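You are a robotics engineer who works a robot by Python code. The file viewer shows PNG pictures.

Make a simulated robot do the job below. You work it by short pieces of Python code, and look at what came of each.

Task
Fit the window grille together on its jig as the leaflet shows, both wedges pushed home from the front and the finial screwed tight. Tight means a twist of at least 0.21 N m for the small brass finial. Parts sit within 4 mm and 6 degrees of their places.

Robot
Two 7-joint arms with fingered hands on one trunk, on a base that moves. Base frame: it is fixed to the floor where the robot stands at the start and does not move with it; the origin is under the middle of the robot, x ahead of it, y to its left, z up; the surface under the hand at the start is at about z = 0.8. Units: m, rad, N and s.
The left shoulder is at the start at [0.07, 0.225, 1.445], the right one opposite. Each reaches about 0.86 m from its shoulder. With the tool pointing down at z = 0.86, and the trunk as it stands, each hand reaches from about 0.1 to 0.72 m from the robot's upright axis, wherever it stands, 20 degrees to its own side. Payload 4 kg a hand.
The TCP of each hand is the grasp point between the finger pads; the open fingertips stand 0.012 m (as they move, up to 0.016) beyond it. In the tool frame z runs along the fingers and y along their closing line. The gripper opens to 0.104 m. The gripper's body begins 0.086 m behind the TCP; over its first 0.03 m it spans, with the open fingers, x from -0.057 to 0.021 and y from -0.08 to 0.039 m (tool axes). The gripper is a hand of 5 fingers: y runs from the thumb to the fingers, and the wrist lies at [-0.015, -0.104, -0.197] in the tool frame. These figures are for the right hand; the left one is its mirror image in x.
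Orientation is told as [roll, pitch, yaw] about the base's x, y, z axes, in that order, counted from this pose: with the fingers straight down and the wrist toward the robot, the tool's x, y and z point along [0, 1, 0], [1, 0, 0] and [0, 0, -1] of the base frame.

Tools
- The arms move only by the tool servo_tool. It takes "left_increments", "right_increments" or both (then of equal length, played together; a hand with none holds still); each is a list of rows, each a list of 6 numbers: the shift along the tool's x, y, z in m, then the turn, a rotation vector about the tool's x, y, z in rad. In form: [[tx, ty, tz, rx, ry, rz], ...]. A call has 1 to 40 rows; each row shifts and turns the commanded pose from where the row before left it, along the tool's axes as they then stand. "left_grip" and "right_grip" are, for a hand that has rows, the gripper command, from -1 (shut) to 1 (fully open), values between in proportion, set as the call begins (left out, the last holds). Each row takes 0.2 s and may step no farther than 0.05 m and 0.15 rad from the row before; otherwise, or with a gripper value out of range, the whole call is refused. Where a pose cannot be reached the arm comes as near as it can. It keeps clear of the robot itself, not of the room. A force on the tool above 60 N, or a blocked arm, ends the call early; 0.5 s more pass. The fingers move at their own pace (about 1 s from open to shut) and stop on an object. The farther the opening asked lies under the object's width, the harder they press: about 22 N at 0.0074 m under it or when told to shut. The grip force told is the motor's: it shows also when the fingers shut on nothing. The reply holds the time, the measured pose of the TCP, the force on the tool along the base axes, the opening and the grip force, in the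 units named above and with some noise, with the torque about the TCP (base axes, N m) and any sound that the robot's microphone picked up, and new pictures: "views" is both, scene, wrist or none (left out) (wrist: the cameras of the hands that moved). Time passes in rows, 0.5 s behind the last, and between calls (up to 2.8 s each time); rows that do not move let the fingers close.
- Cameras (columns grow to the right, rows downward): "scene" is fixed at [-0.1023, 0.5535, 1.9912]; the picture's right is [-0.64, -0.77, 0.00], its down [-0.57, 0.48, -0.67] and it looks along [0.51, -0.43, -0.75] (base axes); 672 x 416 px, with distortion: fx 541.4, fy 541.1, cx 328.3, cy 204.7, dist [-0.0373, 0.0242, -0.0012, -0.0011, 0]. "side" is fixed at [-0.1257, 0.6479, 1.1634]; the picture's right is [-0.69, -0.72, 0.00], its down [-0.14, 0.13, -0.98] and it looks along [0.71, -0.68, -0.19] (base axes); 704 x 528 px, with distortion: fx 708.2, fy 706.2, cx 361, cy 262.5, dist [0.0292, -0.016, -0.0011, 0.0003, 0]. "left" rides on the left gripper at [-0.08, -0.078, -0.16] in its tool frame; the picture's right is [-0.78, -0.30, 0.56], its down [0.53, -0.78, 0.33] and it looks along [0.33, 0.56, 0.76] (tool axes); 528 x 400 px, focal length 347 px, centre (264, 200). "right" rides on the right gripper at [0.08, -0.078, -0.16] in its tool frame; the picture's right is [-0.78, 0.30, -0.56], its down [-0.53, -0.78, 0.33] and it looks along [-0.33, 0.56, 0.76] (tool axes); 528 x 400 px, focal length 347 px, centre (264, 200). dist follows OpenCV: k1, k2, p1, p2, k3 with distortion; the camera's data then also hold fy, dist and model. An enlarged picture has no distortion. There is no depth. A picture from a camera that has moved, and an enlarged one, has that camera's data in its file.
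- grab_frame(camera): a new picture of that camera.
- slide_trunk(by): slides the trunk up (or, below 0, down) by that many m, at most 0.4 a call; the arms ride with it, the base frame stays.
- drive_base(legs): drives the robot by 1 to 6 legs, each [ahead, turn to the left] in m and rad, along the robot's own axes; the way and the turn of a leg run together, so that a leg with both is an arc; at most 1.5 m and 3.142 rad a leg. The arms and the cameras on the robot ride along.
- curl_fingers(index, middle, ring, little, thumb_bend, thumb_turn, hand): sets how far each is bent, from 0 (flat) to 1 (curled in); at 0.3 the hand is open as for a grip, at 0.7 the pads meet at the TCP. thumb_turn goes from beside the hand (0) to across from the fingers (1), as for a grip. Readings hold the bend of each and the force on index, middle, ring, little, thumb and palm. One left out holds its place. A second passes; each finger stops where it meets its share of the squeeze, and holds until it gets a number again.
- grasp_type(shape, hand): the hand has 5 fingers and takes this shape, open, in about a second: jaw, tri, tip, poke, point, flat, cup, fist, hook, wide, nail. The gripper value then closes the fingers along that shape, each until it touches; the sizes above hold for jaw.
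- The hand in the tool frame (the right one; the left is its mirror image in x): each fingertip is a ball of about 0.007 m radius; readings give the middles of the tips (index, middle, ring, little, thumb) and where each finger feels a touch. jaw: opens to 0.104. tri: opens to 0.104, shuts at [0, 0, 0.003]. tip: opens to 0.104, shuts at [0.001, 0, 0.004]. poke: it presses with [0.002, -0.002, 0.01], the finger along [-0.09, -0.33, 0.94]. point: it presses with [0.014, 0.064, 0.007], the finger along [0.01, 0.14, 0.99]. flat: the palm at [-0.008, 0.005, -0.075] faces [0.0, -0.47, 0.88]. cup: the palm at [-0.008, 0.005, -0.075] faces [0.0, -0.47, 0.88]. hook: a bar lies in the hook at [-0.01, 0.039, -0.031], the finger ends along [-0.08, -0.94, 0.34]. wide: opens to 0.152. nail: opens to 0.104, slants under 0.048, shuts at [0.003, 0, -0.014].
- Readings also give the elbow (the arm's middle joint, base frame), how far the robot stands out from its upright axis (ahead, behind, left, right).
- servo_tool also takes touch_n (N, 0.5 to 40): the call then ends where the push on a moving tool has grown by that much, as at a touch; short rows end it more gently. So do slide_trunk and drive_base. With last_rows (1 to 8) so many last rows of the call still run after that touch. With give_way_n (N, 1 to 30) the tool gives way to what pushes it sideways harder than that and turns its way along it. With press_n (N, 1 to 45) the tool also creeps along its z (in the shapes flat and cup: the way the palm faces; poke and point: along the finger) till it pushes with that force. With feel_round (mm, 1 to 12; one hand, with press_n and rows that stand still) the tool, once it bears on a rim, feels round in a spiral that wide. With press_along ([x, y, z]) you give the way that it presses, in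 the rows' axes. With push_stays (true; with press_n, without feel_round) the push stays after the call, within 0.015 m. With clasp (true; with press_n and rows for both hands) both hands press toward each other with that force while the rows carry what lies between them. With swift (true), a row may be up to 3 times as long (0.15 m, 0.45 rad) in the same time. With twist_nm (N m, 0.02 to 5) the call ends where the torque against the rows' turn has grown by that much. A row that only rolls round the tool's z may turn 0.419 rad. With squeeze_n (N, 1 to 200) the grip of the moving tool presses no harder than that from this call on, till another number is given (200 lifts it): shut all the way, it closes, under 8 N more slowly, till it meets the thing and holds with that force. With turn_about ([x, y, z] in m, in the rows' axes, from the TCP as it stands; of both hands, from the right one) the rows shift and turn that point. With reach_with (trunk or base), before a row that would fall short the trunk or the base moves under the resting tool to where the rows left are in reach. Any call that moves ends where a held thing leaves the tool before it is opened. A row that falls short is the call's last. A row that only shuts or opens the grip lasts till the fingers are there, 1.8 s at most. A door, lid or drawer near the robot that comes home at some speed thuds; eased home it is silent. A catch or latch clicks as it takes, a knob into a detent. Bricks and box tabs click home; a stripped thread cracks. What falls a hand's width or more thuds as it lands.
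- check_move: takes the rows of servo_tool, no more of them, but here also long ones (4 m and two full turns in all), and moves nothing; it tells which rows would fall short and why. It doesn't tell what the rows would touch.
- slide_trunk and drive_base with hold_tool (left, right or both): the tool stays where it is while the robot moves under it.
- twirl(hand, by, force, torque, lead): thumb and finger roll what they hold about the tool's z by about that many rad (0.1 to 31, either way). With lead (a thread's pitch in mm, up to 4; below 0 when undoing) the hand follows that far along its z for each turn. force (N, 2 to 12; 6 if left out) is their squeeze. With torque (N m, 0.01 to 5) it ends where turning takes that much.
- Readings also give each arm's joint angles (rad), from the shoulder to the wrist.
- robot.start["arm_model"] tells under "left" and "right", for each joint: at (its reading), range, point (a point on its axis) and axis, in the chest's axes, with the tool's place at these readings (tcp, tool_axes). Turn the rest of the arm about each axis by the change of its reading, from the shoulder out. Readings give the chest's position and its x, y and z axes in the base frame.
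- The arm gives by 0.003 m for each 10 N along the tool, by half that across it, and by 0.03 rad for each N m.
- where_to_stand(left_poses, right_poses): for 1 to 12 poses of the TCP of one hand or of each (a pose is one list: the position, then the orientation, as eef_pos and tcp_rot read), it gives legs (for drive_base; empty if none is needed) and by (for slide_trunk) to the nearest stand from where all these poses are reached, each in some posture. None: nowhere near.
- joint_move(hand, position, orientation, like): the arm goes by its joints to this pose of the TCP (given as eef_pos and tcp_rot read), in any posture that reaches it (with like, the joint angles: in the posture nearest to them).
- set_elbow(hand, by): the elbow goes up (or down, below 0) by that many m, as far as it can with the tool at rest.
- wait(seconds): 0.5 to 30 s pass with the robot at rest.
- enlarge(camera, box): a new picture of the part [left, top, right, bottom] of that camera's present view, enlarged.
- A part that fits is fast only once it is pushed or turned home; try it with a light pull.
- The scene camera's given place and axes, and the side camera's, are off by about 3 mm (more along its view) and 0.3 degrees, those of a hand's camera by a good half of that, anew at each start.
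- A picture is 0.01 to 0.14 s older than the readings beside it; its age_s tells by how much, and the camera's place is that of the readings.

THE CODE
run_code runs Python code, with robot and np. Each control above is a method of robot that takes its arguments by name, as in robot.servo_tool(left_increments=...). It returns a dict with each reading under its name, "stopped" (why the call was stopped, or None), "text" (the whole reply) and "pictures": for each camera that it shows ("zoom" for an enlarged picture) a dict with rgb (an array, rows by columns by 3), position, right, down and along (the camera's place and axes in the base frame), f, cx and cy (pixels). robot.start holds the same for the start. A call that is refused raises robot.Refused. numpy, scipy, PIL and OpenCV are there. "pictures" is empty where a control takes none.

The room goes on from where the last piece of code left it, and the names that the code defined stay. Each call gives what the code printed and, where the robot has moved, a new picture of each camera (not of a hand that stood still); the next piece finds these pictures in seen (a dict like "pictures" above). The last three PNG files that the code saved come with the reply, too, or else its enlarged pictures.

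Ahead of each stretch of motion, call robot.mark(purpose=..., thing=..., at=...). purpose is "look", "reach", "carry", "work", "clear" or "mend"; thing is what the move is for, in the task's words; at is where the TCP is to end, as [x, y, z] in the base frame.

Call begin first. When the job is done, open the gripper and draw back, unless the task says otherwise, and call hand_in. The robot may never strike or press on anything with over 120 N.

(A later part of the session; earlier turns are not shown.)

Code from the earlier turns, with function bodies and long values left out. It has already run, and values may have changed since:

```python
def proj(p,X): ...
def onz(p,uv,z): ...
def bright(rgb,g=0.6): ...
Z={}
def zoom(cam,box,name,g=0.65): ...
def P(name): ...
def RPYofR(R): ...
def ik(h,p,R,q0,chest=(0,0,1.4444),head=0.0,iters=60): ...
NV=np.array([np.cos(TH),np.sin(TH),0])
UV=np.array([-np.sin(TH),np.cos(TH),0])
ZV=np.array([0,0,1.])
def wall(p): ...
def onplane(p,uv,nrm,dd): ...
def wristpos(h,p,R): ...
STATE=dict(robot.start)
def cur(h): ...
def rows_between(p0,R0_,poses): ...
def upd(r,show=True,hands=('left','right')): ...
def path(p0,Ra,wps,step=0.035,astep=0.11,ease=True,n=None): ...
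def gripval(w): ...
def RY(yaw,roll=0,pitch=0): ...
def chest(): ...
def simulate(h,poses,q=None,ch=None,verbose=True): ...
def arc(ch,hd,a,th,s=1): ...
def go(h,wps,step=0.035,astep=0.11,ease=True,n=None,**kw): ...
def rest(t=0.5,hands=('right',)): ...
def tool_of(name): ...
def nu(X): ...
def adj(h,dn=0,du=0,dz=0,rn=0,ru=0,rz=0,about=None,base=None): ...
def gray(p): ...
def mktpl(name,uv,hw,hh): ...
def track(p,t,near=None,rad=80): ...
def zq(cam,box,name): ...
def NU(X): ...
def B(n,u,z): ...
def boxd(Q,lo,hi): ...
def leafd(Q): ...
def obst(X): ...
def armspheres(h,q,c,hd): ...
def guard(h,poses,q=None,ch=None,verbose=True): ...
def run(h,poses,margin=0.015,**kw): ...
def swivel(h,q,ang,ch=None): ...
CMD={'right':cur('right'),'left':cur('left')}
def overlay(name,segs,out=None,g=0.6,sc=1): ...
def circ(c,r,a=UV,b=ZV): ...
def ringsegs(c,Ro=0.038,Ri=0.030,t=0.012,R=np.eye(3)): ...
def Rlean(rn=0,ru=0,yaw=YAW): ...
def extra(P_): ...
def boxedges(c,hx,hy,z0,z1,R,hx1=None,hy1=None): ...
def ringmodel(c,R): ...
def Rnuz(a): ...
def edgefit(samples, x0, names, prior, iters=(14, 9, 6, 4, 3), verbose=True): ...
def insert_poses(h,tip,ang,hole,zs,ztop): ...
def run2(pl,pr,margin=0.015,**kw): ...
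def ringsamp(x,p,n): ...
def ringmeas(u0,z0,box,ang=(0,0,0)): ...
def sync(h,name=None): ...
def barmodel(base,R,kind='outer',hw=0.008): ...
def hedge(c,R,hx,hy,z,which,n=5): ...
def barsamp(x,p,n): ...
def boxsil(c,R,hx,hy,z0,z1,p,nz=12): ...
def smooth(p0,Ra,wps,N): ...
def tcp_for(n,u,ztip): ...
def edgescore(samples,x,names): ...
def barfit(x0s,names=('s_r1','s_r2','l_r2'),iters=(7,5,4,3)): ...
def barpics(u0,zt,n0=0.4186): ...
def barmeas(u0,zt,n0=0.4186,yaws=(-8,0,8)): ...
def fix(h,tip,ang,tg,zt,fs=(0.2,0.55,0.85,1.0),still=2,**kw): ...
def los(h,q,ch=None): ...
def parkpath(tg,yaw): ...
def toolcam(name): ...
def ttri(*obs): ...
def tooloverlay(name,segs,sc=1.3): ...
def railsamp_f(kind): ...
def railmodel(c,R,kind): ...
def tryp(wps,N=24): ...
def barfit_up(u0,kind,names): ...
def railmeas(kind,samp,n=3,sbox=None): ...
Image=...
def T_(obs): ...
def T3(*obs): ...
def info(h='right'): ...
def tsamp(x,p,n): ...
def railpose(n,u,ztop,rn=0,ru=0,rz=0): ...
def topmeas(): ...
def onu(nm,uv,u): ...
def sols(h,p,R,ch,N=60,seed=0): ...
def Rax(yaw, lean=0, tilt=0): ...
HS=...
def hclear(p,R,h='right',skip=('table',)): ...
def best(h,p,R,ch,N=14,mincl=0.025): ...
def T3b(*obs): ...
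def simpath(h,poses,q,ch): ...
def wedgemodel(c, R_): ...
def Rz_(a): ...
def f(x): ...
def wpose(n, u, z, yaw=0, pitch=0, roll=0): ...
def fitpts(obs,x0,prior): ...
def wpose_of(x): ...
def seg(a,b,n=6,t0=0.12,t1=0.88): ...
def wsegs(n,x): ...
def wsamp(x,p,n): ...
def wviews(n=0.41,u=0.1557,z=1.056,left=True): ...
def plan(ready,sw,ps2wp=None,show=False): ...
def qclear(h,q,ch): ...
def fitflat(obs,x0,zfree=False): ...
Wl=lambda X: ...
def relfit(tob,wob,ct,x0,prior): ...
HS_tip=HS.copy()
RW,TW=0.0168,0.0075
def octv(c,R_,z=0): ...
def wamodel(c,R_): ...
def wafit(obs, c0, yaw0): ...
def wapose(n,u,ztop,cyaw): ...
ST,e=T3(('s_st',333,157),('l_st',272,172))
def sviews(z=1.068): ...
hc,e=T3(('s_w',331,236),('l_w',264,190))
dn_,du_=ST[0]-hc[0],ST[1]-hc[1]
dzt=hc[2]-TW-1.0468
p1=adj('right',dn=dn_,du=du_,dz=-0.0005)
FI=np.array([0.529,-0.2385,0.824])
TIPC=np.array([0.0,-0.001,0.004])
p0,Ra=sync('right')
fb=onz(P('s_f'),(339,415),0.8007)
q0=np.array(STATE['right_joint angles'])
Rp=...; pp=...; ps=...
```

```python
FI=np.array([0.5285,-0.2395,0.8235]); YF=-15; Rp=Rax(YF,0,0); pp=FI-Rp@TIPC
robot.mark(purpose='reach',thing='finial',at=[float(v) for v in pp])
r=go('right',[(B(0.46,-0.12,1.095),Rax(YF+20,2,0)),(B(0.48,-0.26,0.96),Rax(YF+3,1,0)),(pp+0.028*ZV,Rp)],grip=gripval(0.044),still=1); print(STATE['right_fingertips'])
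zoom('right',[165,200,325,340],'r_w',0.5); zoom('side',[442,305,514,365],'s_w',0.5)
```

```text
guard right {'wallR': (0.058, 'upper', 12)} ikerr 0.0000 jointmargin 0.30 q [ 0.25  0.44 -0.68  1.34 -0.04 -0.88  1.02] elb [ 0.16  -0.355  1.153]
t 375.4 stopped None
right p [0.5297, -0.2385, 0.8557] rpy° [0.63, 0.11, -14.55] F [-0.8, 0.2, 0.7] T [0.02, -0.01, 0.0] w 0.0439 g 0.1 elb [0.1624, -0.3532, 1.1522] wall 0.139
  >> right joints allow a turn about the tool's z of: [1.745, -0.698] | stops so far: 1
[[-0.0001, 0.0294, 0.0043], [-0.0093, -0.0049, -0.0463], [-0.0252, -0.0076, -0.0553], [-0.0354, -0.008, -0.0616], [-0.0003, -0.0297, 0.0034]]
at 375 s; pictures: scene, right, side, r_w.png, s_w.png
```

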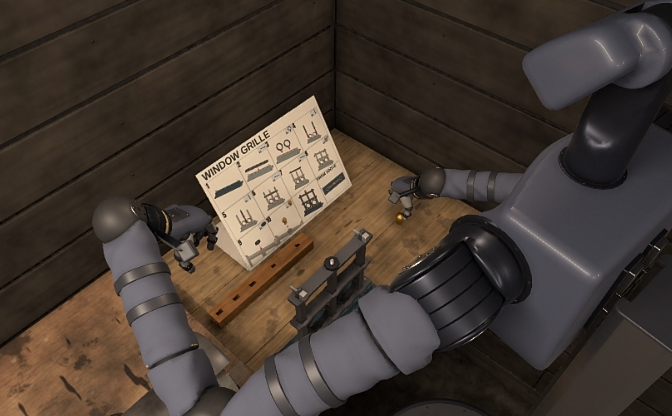

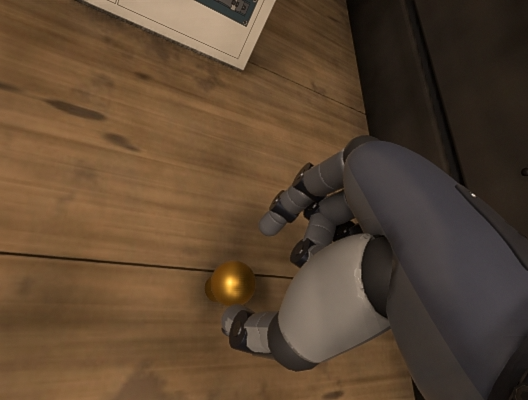

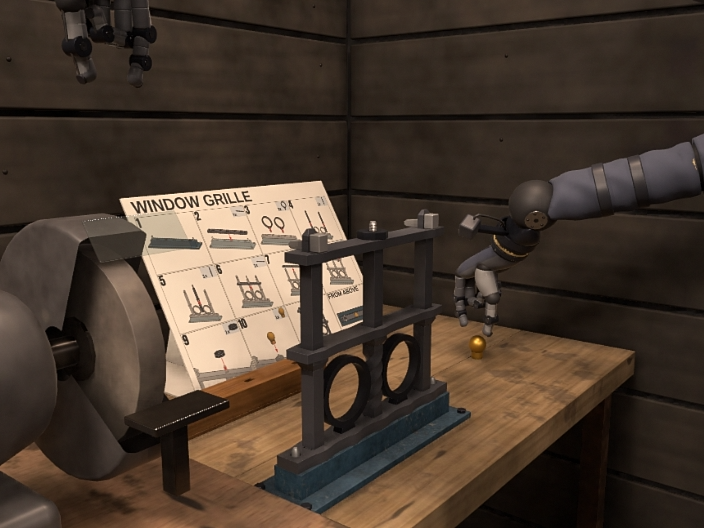

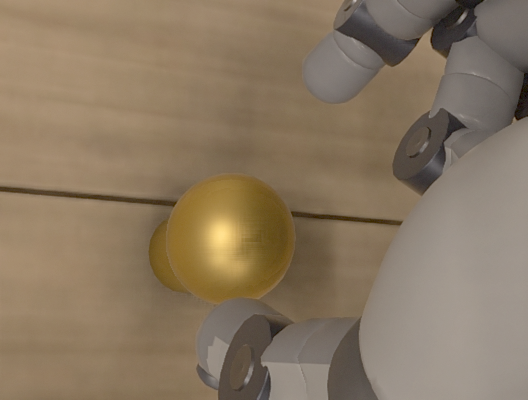

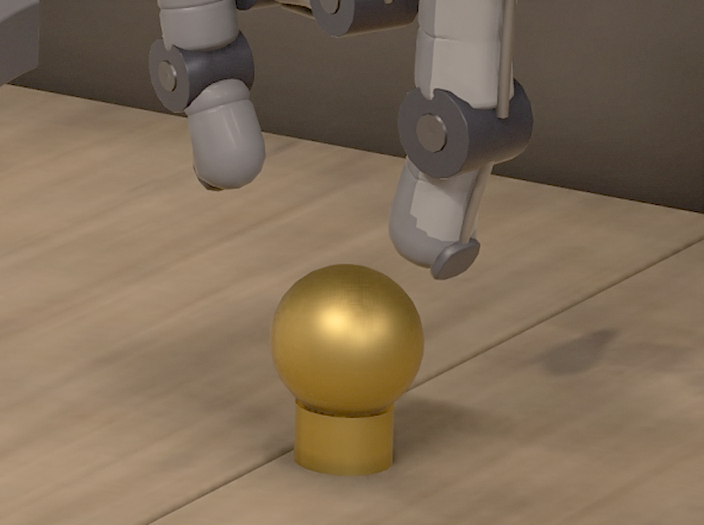

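```python
bc,e=T3b(('r_w',231,239),('s_w',348,340)); print(bc,e,'r',64.5/P('r_w')['f']*np.linalg.norm(bc-P('r_w')['position']))
pt,Rt=tool_of('r_w'); tp=np.array(STATE['right_fingertips']); X=pt+tp[[0,4]]@Rt.T
print(((X-bc)@Rz_(YF)).round(4),proj(P('s_w'),X),proj(P('r_w'),X))
it,e=T3b(('r_w',335,72),('s_w',229,153)); print(((it-bc)@Rz_(YF)).round(4),e)
p0,Ra=sync('right'); Rp=Rax(YF,0,0); pp=bc+[0,0,-0.0003]-Rp@TIPC
r=go('right',[(pp+0.014*ZV,Rp),(pp,Rp)],n=4,still=1)
zoom('right',[185,195,325,330],'r_w',0.5); zoom('side',[442,315,514,369],'s_w',0.5)
```

```text
[ 0.5276 -0.2393  0.8241] [0.3, 0.3] r 0.014337648606080215
[[ 0.033   0.0033  0.0264]
 [-0.0261  0.0026  0.0274]] [[225.1971 159.3023]
 [430.6144 232.0716]] [[333.6929  73.4474]
 [242.2317 343.4335]]
[0.0322 0.0035 0.0279] [0.4, 0.4]
guard right {} ikerr 0.0001 jointmargin 0.80 q [ 0.26  0.4  -0.69  1.22 -0.08 -0.79  1.04] elb [ 0.163 -0.342  1.148]
t 376.6 stopped None
right p [0.5288, -0.24, 0.8284] rpy° [-0.34, -0.11, -15.24] F [-0.3, -0.9, -0.4] T [-0.01, -0.02, 0.03] w 0.0439 g 0.0 elb [0.162, -0.3412, 1.1444] wall 0.151
  >> right joints allow a turn about the tool's z of: [1.571, -0.698] | stops so far: 1
at 377 s; pictures: scene, right, side, r_w.png, s_w.png
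```

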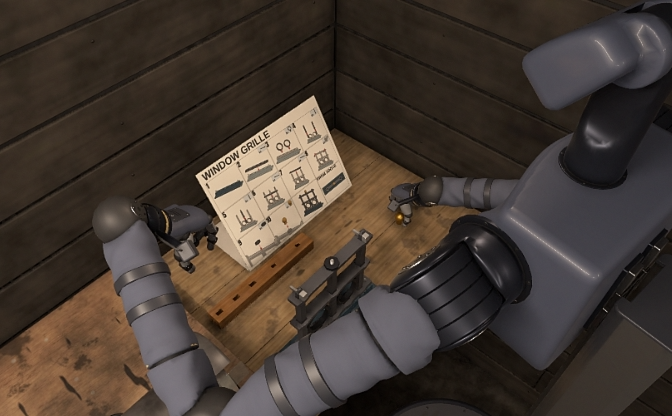

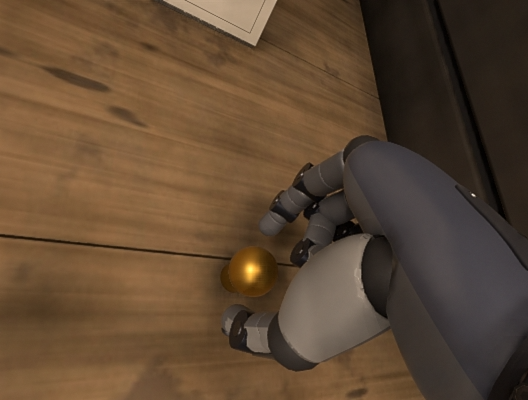

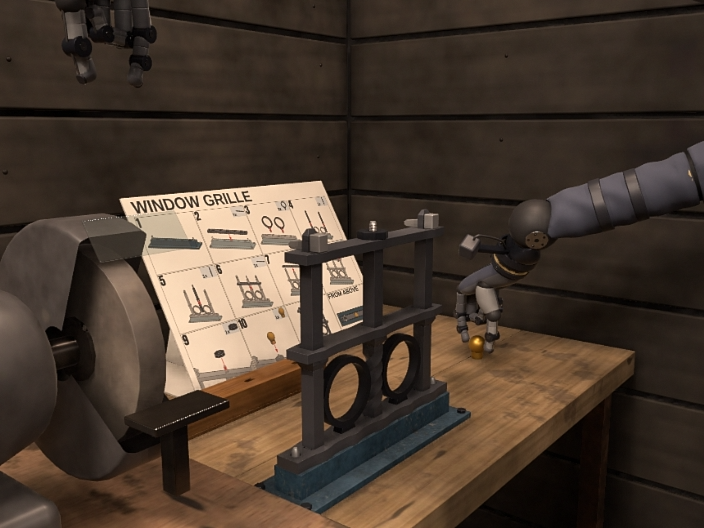

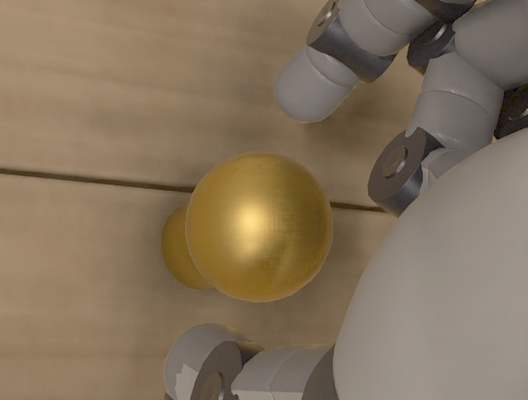

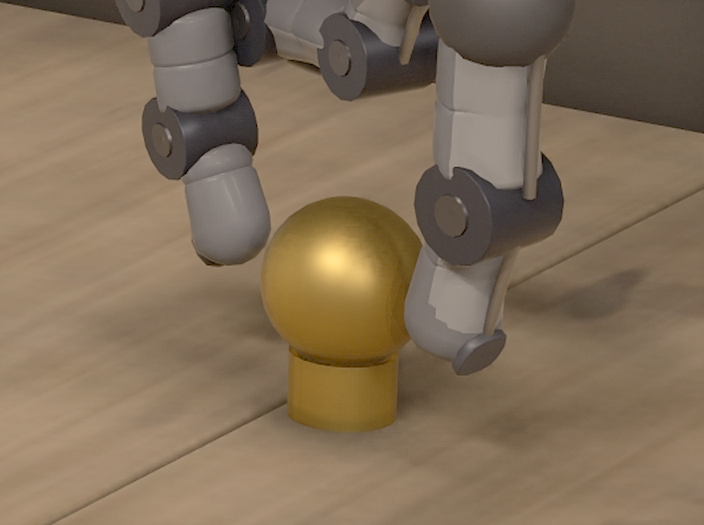

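```python
bc,e=T3b(('r_w',259,227),('s_w',346,281)); pt,Rt=tool_of('r_w'); bt=Rt.T@(bc-pt); print(bc,e,'in tool',bt)
err=bt-TIPC; p0,Ra=CMD['right']
ps=[(p0+Rt@(err*[1,0.7,1]),Ra)] if np.abs(err).max()>0.001 else []
r=run('right',ps,still=5,grip=-1,squeeze_n=8); info()
robot.mark(purpose='carry',thing='finial',at=[float(v) for v in B(ST[0],ST[1],1.088)])
p0,Ra=CMD['right']
r=run('right',[(p0+[0,0,z],Ra) for z in (0.004,0.014,0.03)],still=1); info()
zoom('right',[185,195,325,330],'r_w',0.5); zoom('side',[442,300,514,354],'s_w',0.5)
```

```text
[ 0.5275 -0.2398  0.824 ] [0.4, 0.4] in tool [-0.     -0.0015  0.0047]
t 379.1 stopped None
right p [0.5287, -0.2401, 0.8288] rpy° [-0.34, -0.23, -15.24] F [-0.3, -0.1, -0.2] T [0.01, -0.01, 0.02] w 0.0203 g 7.7 elb [0.162, -0.3412, 1.1444] wall 0.151
  >> right joints allow a turn about the tool's z of: [1.571, -0.698] | stops so far: 1
F [6.8, 0.0, 0.0, 0.1, 6.8, 0.1] tips [-0.0001, 0.0152, 0.0039] [0.0002, -0.0193, 0.0041] touch [[0.0002, 0.0125, 0.0049], None, None, None, [-0.0002, -0.0137, 0.0045]]
guard right {} ikerr 0.0000 jointmargin 0.80 q [ 0.25  0.44 -0.67  1.35 -0.04 -0.88  1.01] elb [ 0.158 -0.355  1.152]
t 380.4 stopped None
right p [0.5291, -0.2403, 0.8576] rpy° [-0.34, -0.11, -15.24] F [-0.4, 0.3, -1.9] T [-0.02, 0.01, 0.02] w 0.0201 g 7.7 elb [0.1572, -0.3556, 1.1491] wall 0.137
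  >> right joints allow a turn about the tool's z of: [1.92, -0.873] | stops so far: 1
F [6.3, 0.0, 0.1, 0.0, 6.3, 0.0] tips [-0.0001, 0.0152, 0.0039] [0.0002, -0.0193, 0.0041] touch [[0.0002, 0.0111, 0.0063], None, None, None, [0.0, -0.0139, 0.0053]]
at 380 s; pictures: scene, right, side, r_w.png, s_w.png
```

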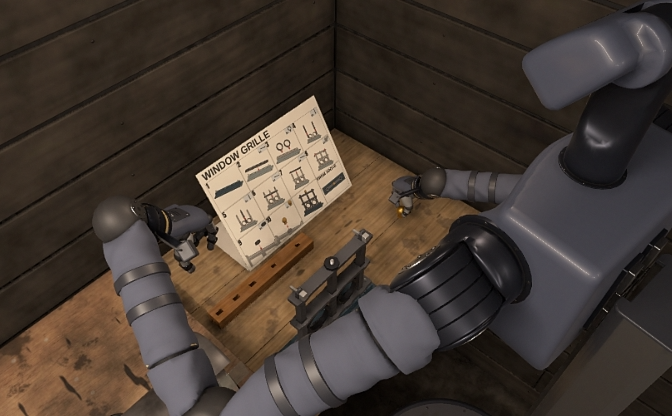

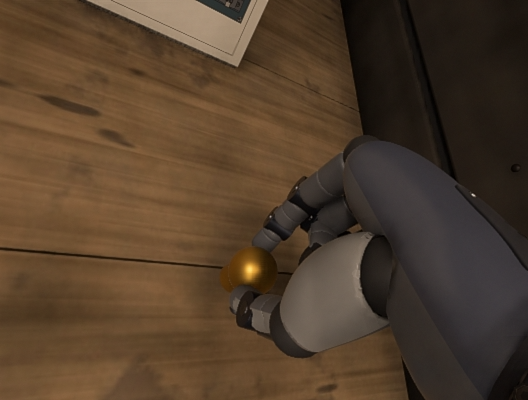

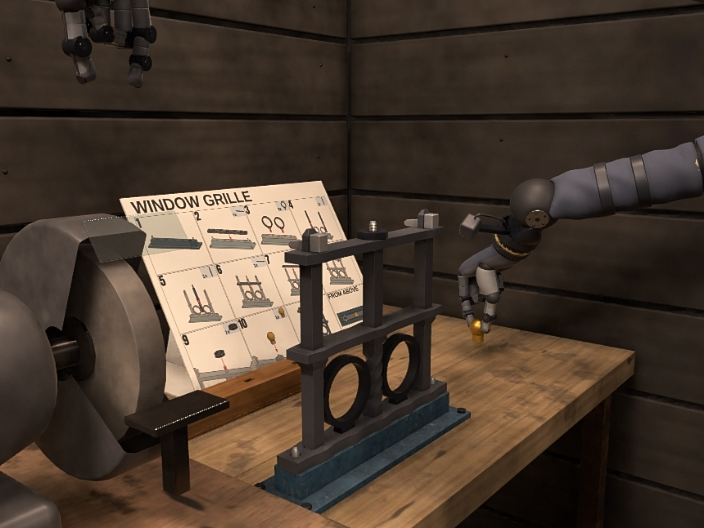

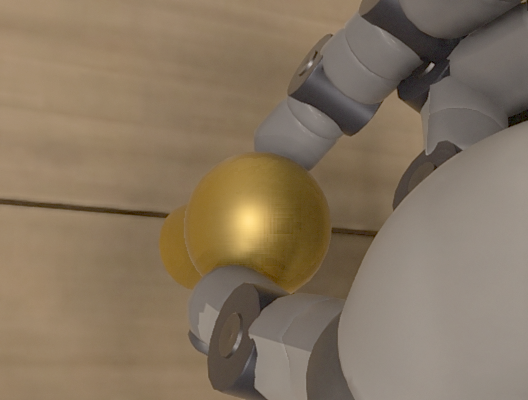

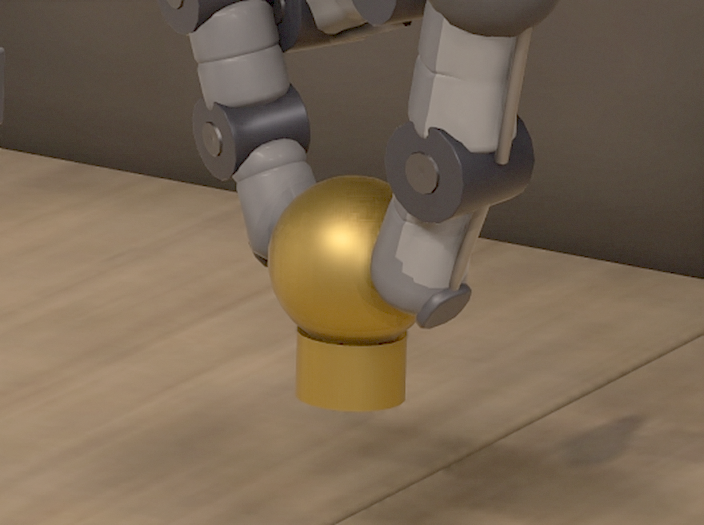

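```python
bc,e=T3b(('r_w',258,227),('s_w',353,260)); pt,Rt=tool_of('r_w'); BT=Rt.T@(bc-pt); print(BT)
p0,Ra=sync('right'); q0=np.array(STATE['right_joint angles'])
Y0=60; Re=Rax(Y0,0,0); pe=B(ST[0],ST[1],1.0647+0.005+0.0233)-Re@BT
wps=[(B(0.48,-0.26,0.97),Rax(-12,0,0)),(B(0.455,-0.13,1.11),Rax(10,0,0)),(B(0.43,-0.01,1.125),Rax(42,0,0)),(pe,Re)]
ps=path(p0,Ra,wps,step=0.03,astep=0.1)
print(simpath('right',ps,q0,chest()))
turn=[(pe-0.008*ZV,Rax(y,0,0)) for y in np.arange(Y0,9,-10)]
print(simpath('right',turn,simpath('right',ps,q0,chest())[4],chest())[:5]); print([hclear(*w) for w in turn[::2]])
print(robot.check_move(right_increments=rows_between(p0,Ra,ps+turn))['text'][:120])
```

```text
[-0.0002 -0.0021  0.0043]
(0.055, 'wallR', 0.38, 0.0, array([ 0.6159,  0.1287, -1.0647,  1.8678,  0.5295, -1.3675,  0.1957]), [0.068, 0.063, 0.059, 0.057, 0.057, 0.056, 0.055, 0.057, 0.062, 0.069, 0.077, 0.086, 0.091, 0.097, 0.103, 0.111, 0.119, 0.127, 0.136, 0.144, 0.151, 0.155])
(0.094, 'chest', 0.28, 0.0, array([ 0.4401, -0.0841, -1.1039,  1.8398, -0.1648, -1.7241,  0.904 ]))
[{'grille': (0.042, 2), 'barM': (0.029, 2)}, {'grille': (0.042, 2), 'barM': (0.029, 2)}, {'grille': (0.043, 2), 'barM': (0.03, 2)}]
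every row is in reach
right fingertips at the last pose, as now bent (base frame): [[0.422, 0.121, 1.087], [0.406, 0.11,
at 380 s; pictures: scene, side, 847_zoom.png
```

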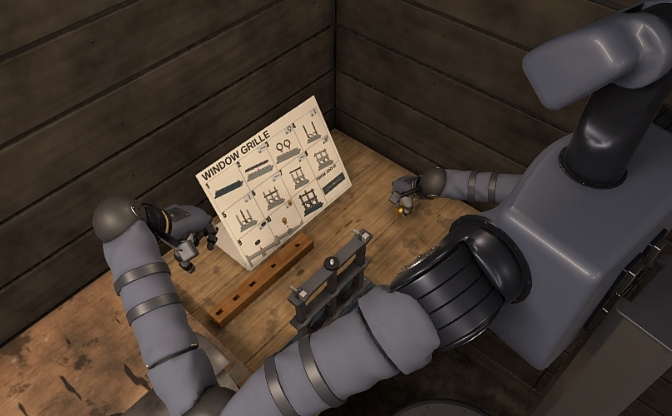

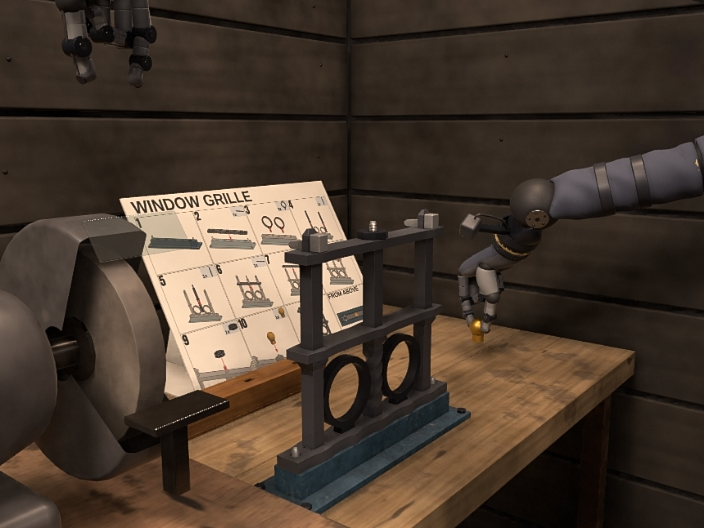

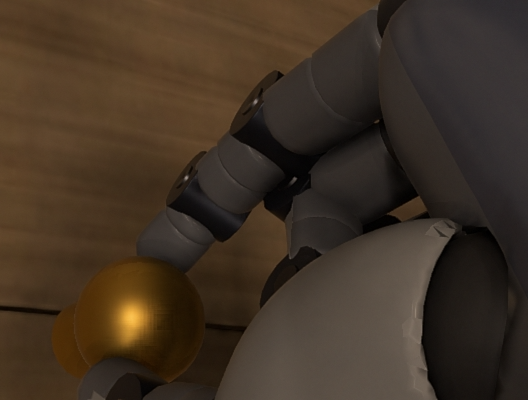

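```python
r=run('right',ps,still=1); info(); sviews(1.078)
```

```text
guard right {'wallR': (0.055, 'upper', 6)} ikerr 0.0000 jointmargin 0.38 q [ 0.62  0.13 -1.06  1.87  0.53 -1.37  0.2 ] elb [ 0.268 -0.252  1.18 ]
t 385.1 stopped None
right p [0.4075, 0.1178, 1.0986] rpy° [0.06, -0.17, 60.16] F [0.2, -0.2, -1.3] T [-0.05, -0.01, 0.01] w 0.0199 g 8.2 elb [0.2671, -0.2504, 1.1794] wall 0.225
  >> right joints allow a turn about the tool's z of: [0.873, -2.443] | stops so far: 1
F [6.0, 0.1, 0.1, 0.0, 6.0, 0.0] tips [-0.0001, 0.0152, 0.0039] [0.0002, -0.0193, 0.0041] touch [[0.0003, 0.0109, 0.0049], None, None, None, [-0.0003, -0.0131, 0.0045]]
at 385 s; pictures: scene, right, side, s_w.png, l_w.png, r_w.png
```

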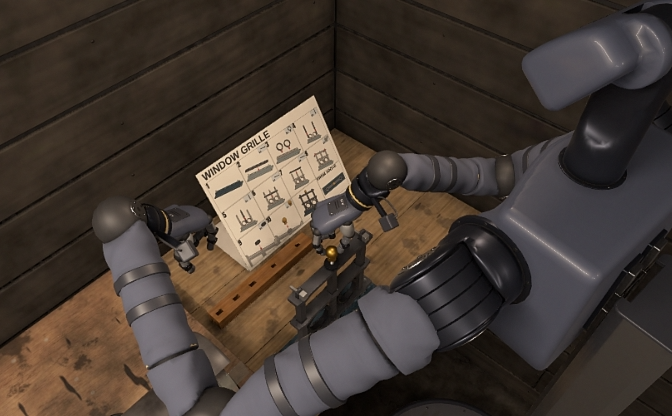

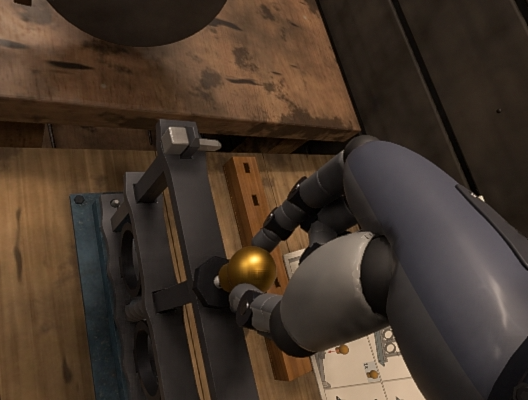

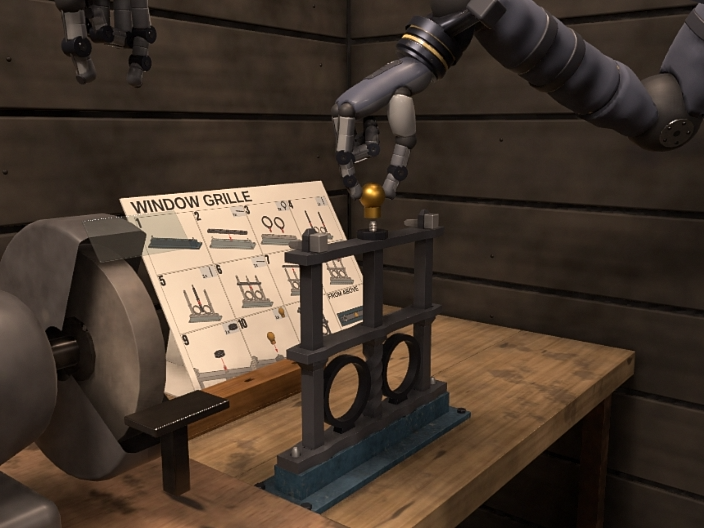

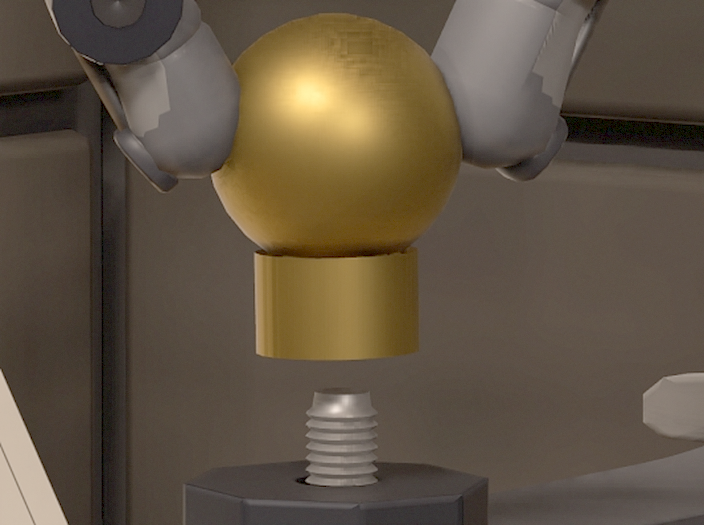

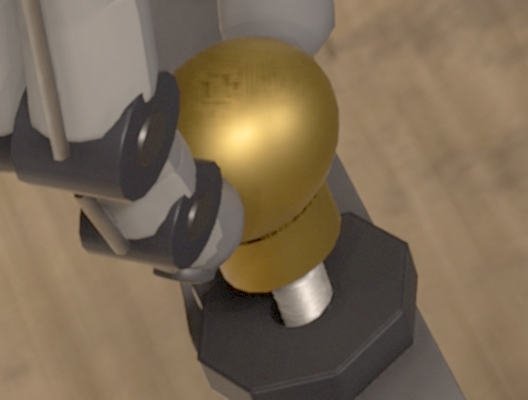

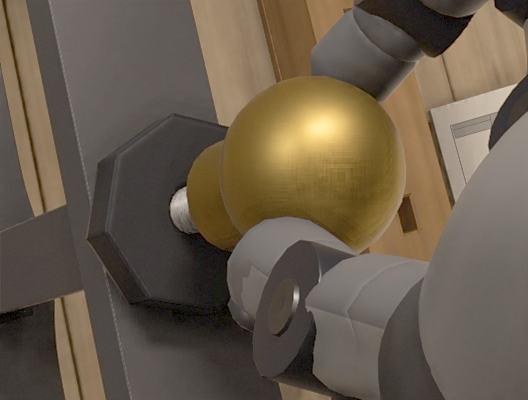

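```python
nb=[T3(('s_w',338,353),('l_w',280,246)),T3(('s_w',338,353),('r_w',228,196))]
sf=[T3(('s_w',342,480),('l_w',305,301)),T3(('s_w',342,480),('r_w',188,210))]
bl=[T3(('s_w',336,139),('l_w',240,136)),T3(('s_w',336,139),('r_w',313,167))]
print(nb,sf,bl,sep='\n')
def circ(c,r,n=40): a_=np.linspace(0,2*np.pi,n); return c+np.c_[r*np.cos(a_),r*np.sin(a_),0*a_]
c_=B(*nb[0][0]); s_=B(*sf[0][0])
for nm in('s_w','l_w','r_w'): overlay(nm,[(circ(c_,0.0092),(0,255,0)),(circ(c_+[0,0,0.0115],0.0092),(0,255,0)),(circ(s_,0.004),(255,0,0))],g=0.5,sc=1.3)
```

```text
[(array([0.4199, 0.0541, 1.0688]), [0.3, 0.3]), (array([0.4181, 0.0567, 1.0689]), [0.2, 0.2])]
[(array([0.4193, 0.054 , 1.0548]), [0.4, 0.4]), (array([0.4178, 0.0565, 1.055 ]), [0.0, 0.0])]
[(array([0.4199, 0.054 , 1.0925]), [0.7, 0.7]), (array([0.4191, 0.0565, 1.0925]), [0.4, 0.4])]
at 385 s; pictures: s_w.png, l_w.png, r_w.png
```

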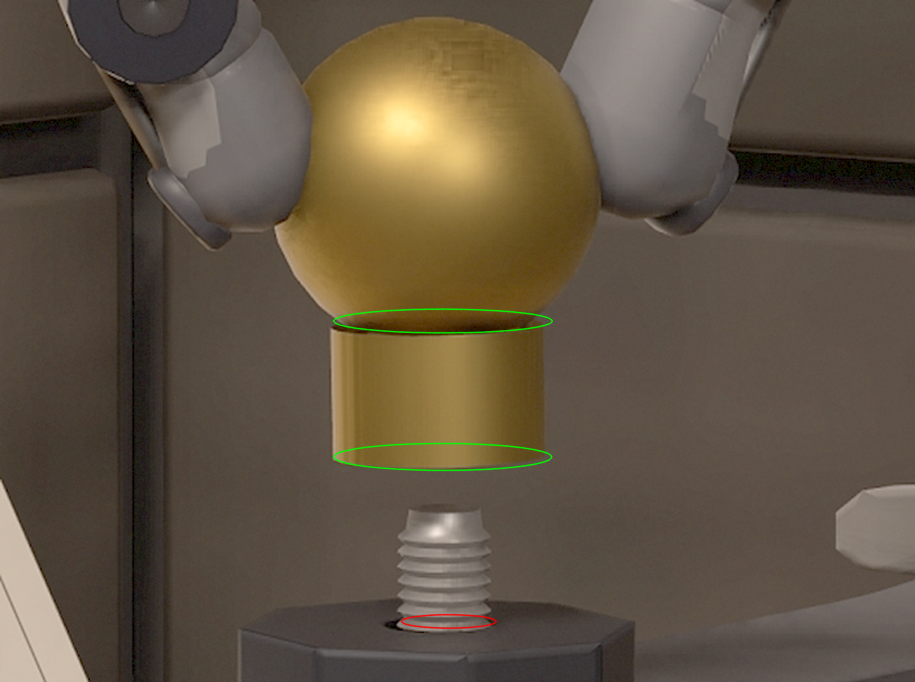

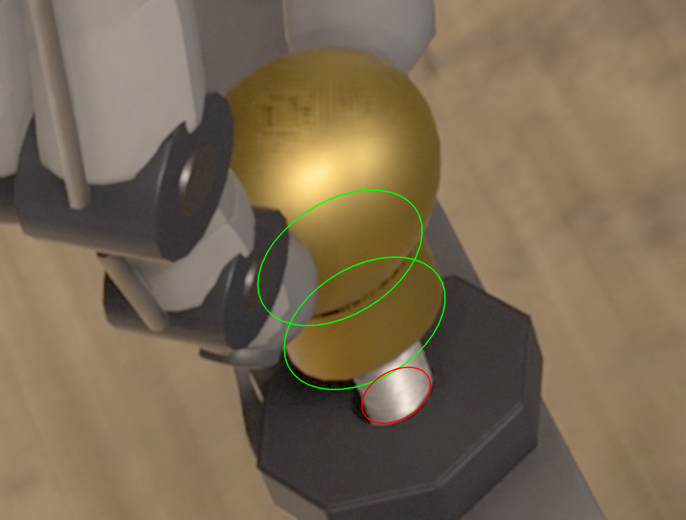

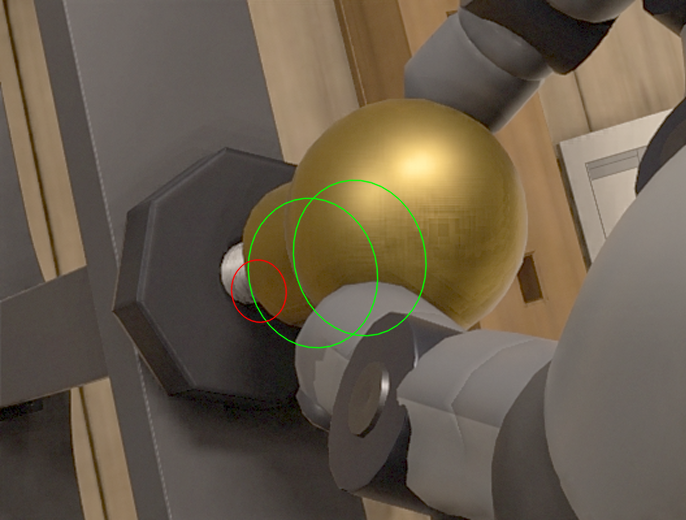

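```python
p1=adj('right',dn=-0.0005,du=-0.0001,dz=-0.002)
ps=[p1]+[(p1[0]-z*ZV,p1[1]) for z in np.arange(0.0015,0.0085,0.0015)]
r=run('right',ps,touch_n=2.0,margin=-0.02); info(); sviews(1.075)
```

```text
guard right {} ikerr 0.0000 jointmargin 0.53 q [ 0.61  0.13 -1.07  1.85  0.52 -1.35  0.19] elb [ 0.264 -0.253  1.176]
t 386.6 stopped None
right p [0.4059, 0.1178, 1.0896] rpy° [0.06, -0.29, 60.05] F [0.8, -0.3, -0.9] T [-0.03, 0.03, -0.02] w 0.02 g 8.1 elb [0.2681, -0.2555, 1.1793] wall 0.220
  >> right joints allow a turn about the tool's z of: [0.873, -2.443] | stops so far: 1
F [7.0, 0.1, 0.0, 0.0, 7.2, 0.0] tips [-0.0005, 0.0149, 0.0038] [0.0002, -0.0193, 0.0041] touch [[0.0003, 0.0109, 0.0055], None, None, None, [0.0002, -0.0144, 0.005]]
at 387 s; pictures: scene, right, side, s_w.png, l_w.png, r_w.png
```

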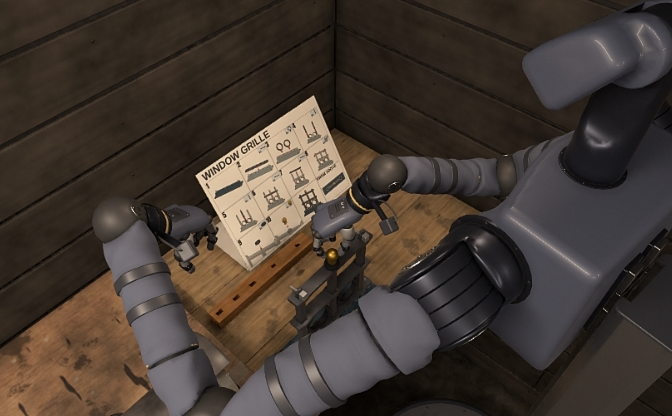

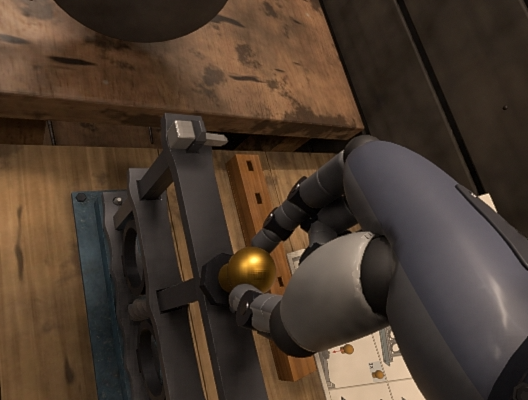

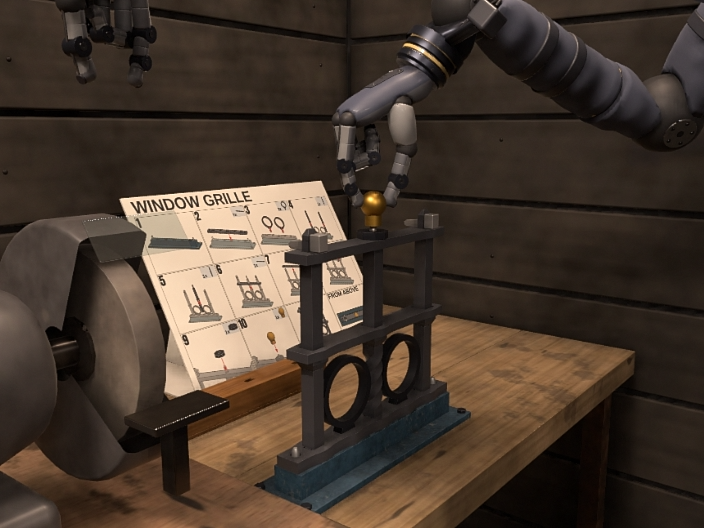

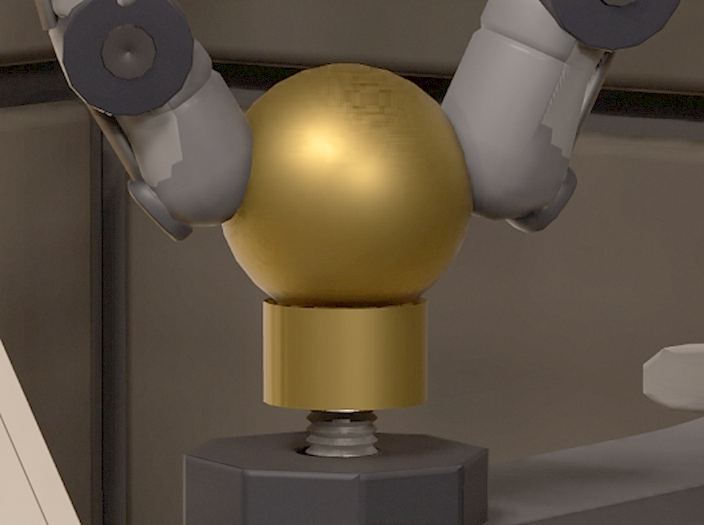

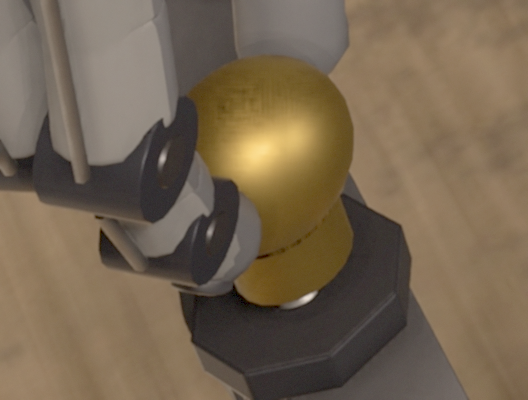

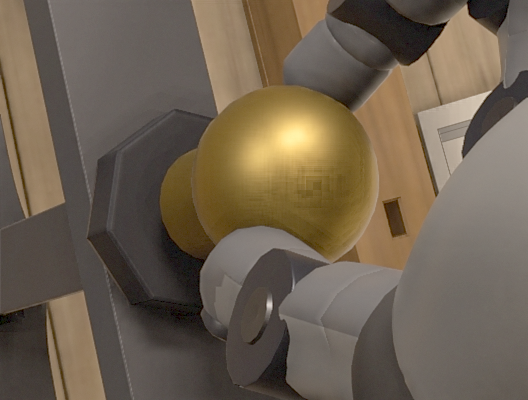

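```python
robot.mark(purpose='work',thing='finial',at=[float(v) for v in B(ST[0],ST[1],1.083)])
r=run('right',[],still=4,press_n=2.5); info()
def gap(nm='s_g'):
    zoom('side',[352,186,396,246],nm,0.5); return nm
gap('s_g0')
ax=[float(v) for v in BT]
rows=[[0,0,0,0,0,0.13]]*5
r=upd(robot.servo_tool(right_increments=rows,press_n=2.5,turn_about=ax,twist_nm=0.12),True,('right',)); CMD['right']=cur('right'); info()
gap('s_g1'); zoom('left',[365,25,445,85],'l_w',0.5)
```

```text
t 387.6 stopped None
right p [0.4053, 0.1177, 1.0901] rpy° [0.06, -0.29, 60.05] F [0.4, 0.6, 1.9] T [0.03, -0.05, -0.02] w 0.0206 g 8.2 elb [0.2681, -0.2555, 1.1793] wall 0.220
  >> right joints allow a turn about the tool's z of: [0.873, -2.443] | stops so far: 1
F [7.9, 0.0, 0.1, 0.0, 7.1, 0.0] tips [-0.0005, 0.0149, 0.0038] [0.0002, -0.0193, 0.0041] touch [[0.0003, 0.0112, 0.0054], None, None, None, [0.0003, -0.014, 0.0051]]
t 389.1 stopped None
right p [0.4063, 0.1177, 1.0901] rpy° [0.34, -0.06, 22.57] F [1.0, 1.0, 1.0] T [0.0, -0.05, -0.01] w 0.0205 g 8.3 elb [0.2281, -0.2055, 1.1532] wall 0.275
  >> right joints allow a turn about the tool's z of: [0.349, -3.142] | stops so far: 1
F [7.9, 0.0, 0.0, 0.1, 7.0, 0.0] tips [0.0006, 0.0153, 0.0036] [0.0002, -0.0193, 0.0041] touch [[0.0004, 0.0107, 0.0051], None, None, None, [-0.0001, -0.0131, 0.0036]]
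at 389 s; pictures: scene, right, side, s_g0.png, s_g1.png, l_w.png
```

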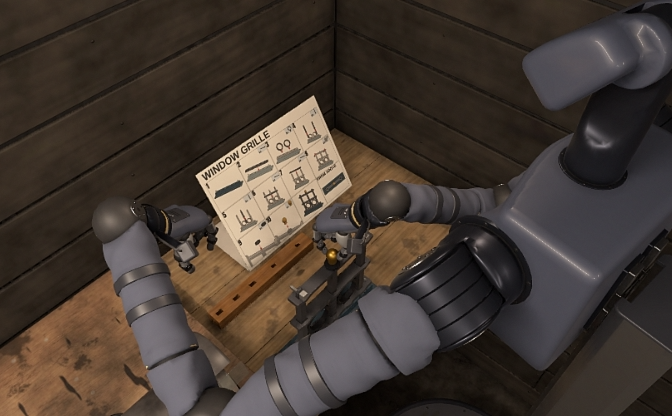

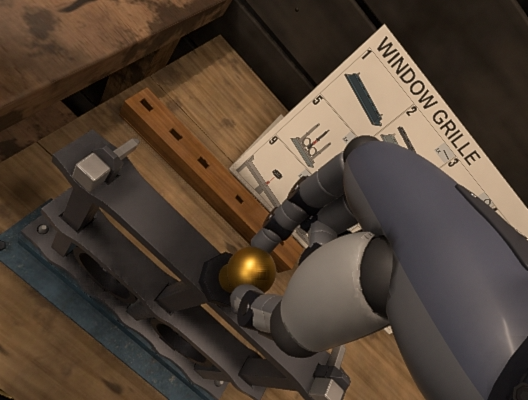

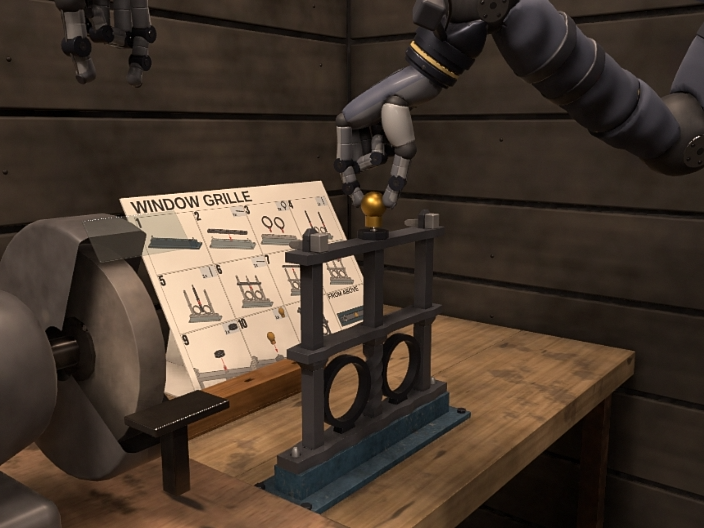

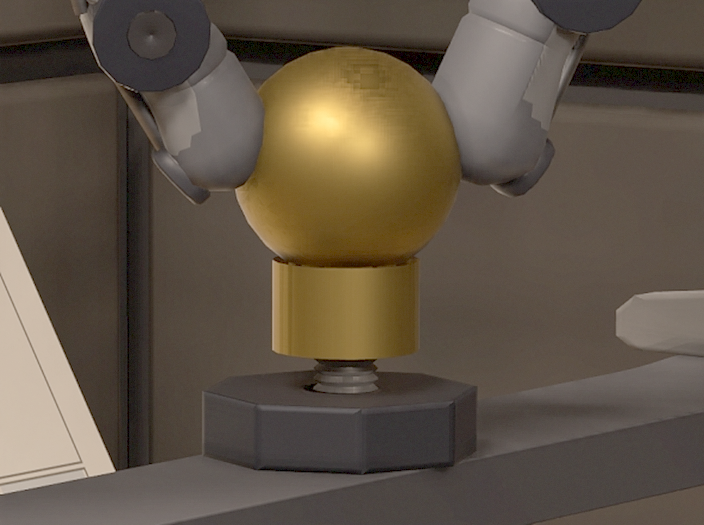

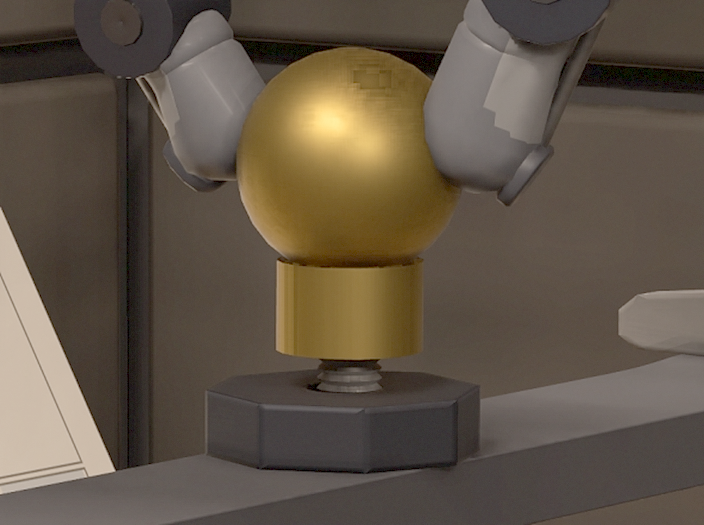

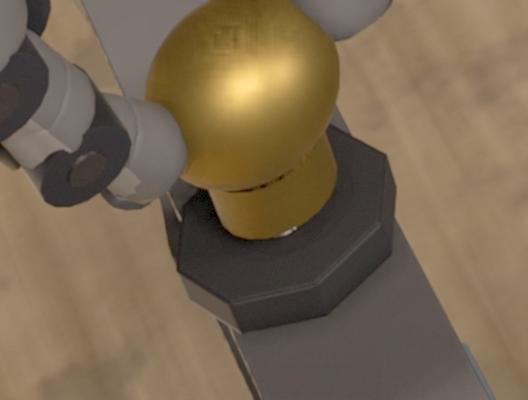

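```python
r=upd(robot.twirl(hand='right',by=7.0,force=6,torque=0.12,lead=1.25),True,('right',)); CMD['right']=cur('right'); info(); print(STATE['right_width'])
gap('s_g1'); zoom('left',[365,15,445,85],'l_w',0.5); zoom('right',[185,195,325,330],'r_w',0.5)
```

```text
t 411.6 stopped None
right p [0.4066, 0.1166, 1.0879] rpy° [0.17, -0.11, 22.57] F [-0.2, -0.2, -0.4] T [-0.05, 0.0, -0.02] w 0.0232 g 0.0 elb [0.2262, -0.2045, 1.1513] wall 0.276
  >> stops so far: 1 | fingers rolled: 7.034 | strokes: 11
F [0.0, 0.0, 0.0, 0.0, 0.0, 0.1] tips [0.0093, 0.0172, 0.0038] [-0.0093, -0.02, 0.0027] touch [[0.0004, 0.0107, 0.0051], None, None, None, [-0.0001, -0.0131, 0.0036]]
0.0232
at 412 s; pictures: scene, side, s_g1.png, l_w.png, r_w.png
```

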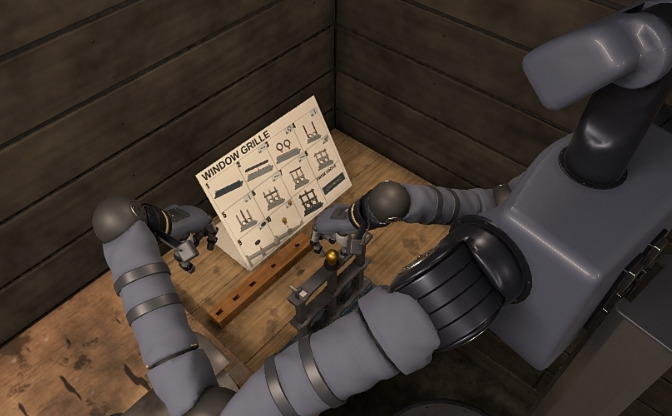

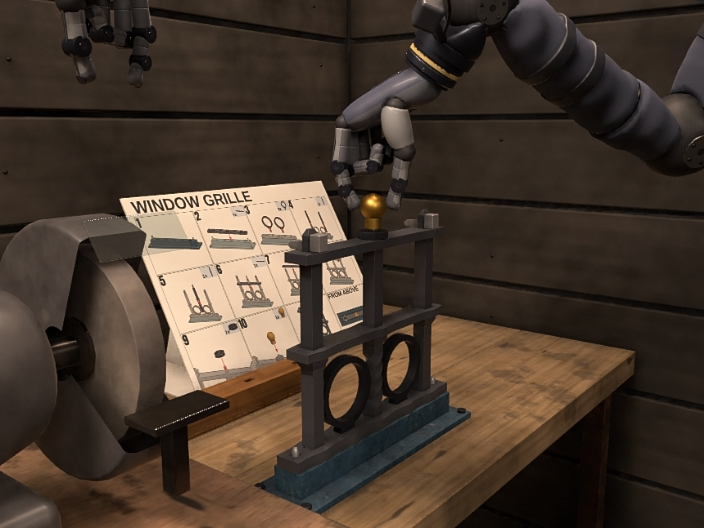

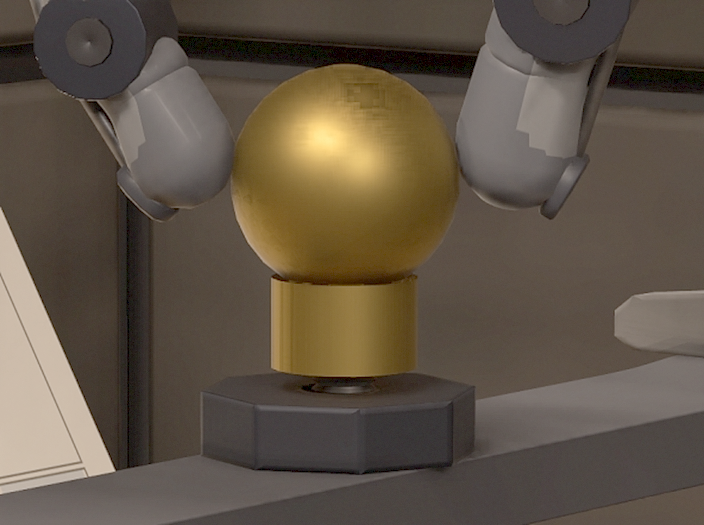

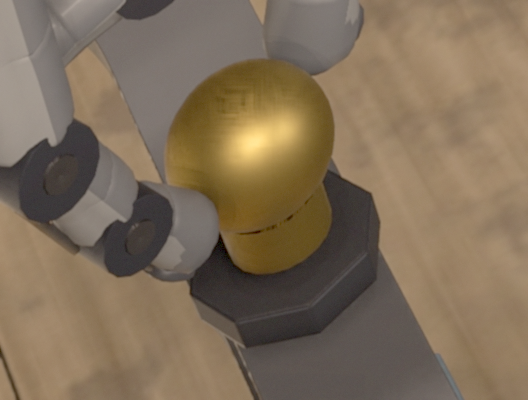

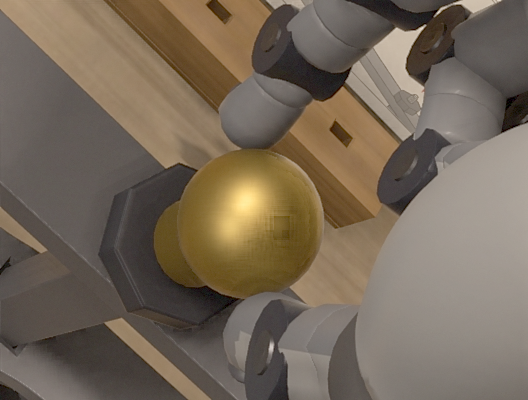

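```python
r=upd(robot.twirl(hand='right',by=12.0,force=8,torque=0.12,lead=1.7),True,('right',)); CMD['right']=cur('right'); info(); print(STATE['right_width'])
gap('s_g1'); zoom('left',[365,15,445,85],'l_w',0.5); zoom('right',[185,195,325,330],'r_w',0.5)
```

```text
t 451.7 stopped None
right p [0.4057, 0.1165, 1.0855] rpy° [0.17, -0.11, 22.57] F [-0.1, -0.3, -0.3] T [0.01, -0.02, -0.01] w 0.0253 g 0.0 elb [0.2211, -0.2068, 1.1534] wall 0.275
  >> stops so far: 1 | fingers rolled: 11.956 | strokes: 19
F [0.1, 0.0, 0.0, 0.0, 0.2, 0.0] tips [0.0068, 0.0205, 0.0038] [-0.0078, -0.0188, 0.0034] touch [[0.0004, 0.0107, 0.0051], None, None, None, [-0.0001, -0.0131, 0.0036]]
0.0253
at 452 s; pictures: scene, side, s_g1.png, l_w.png, r_w.png
```

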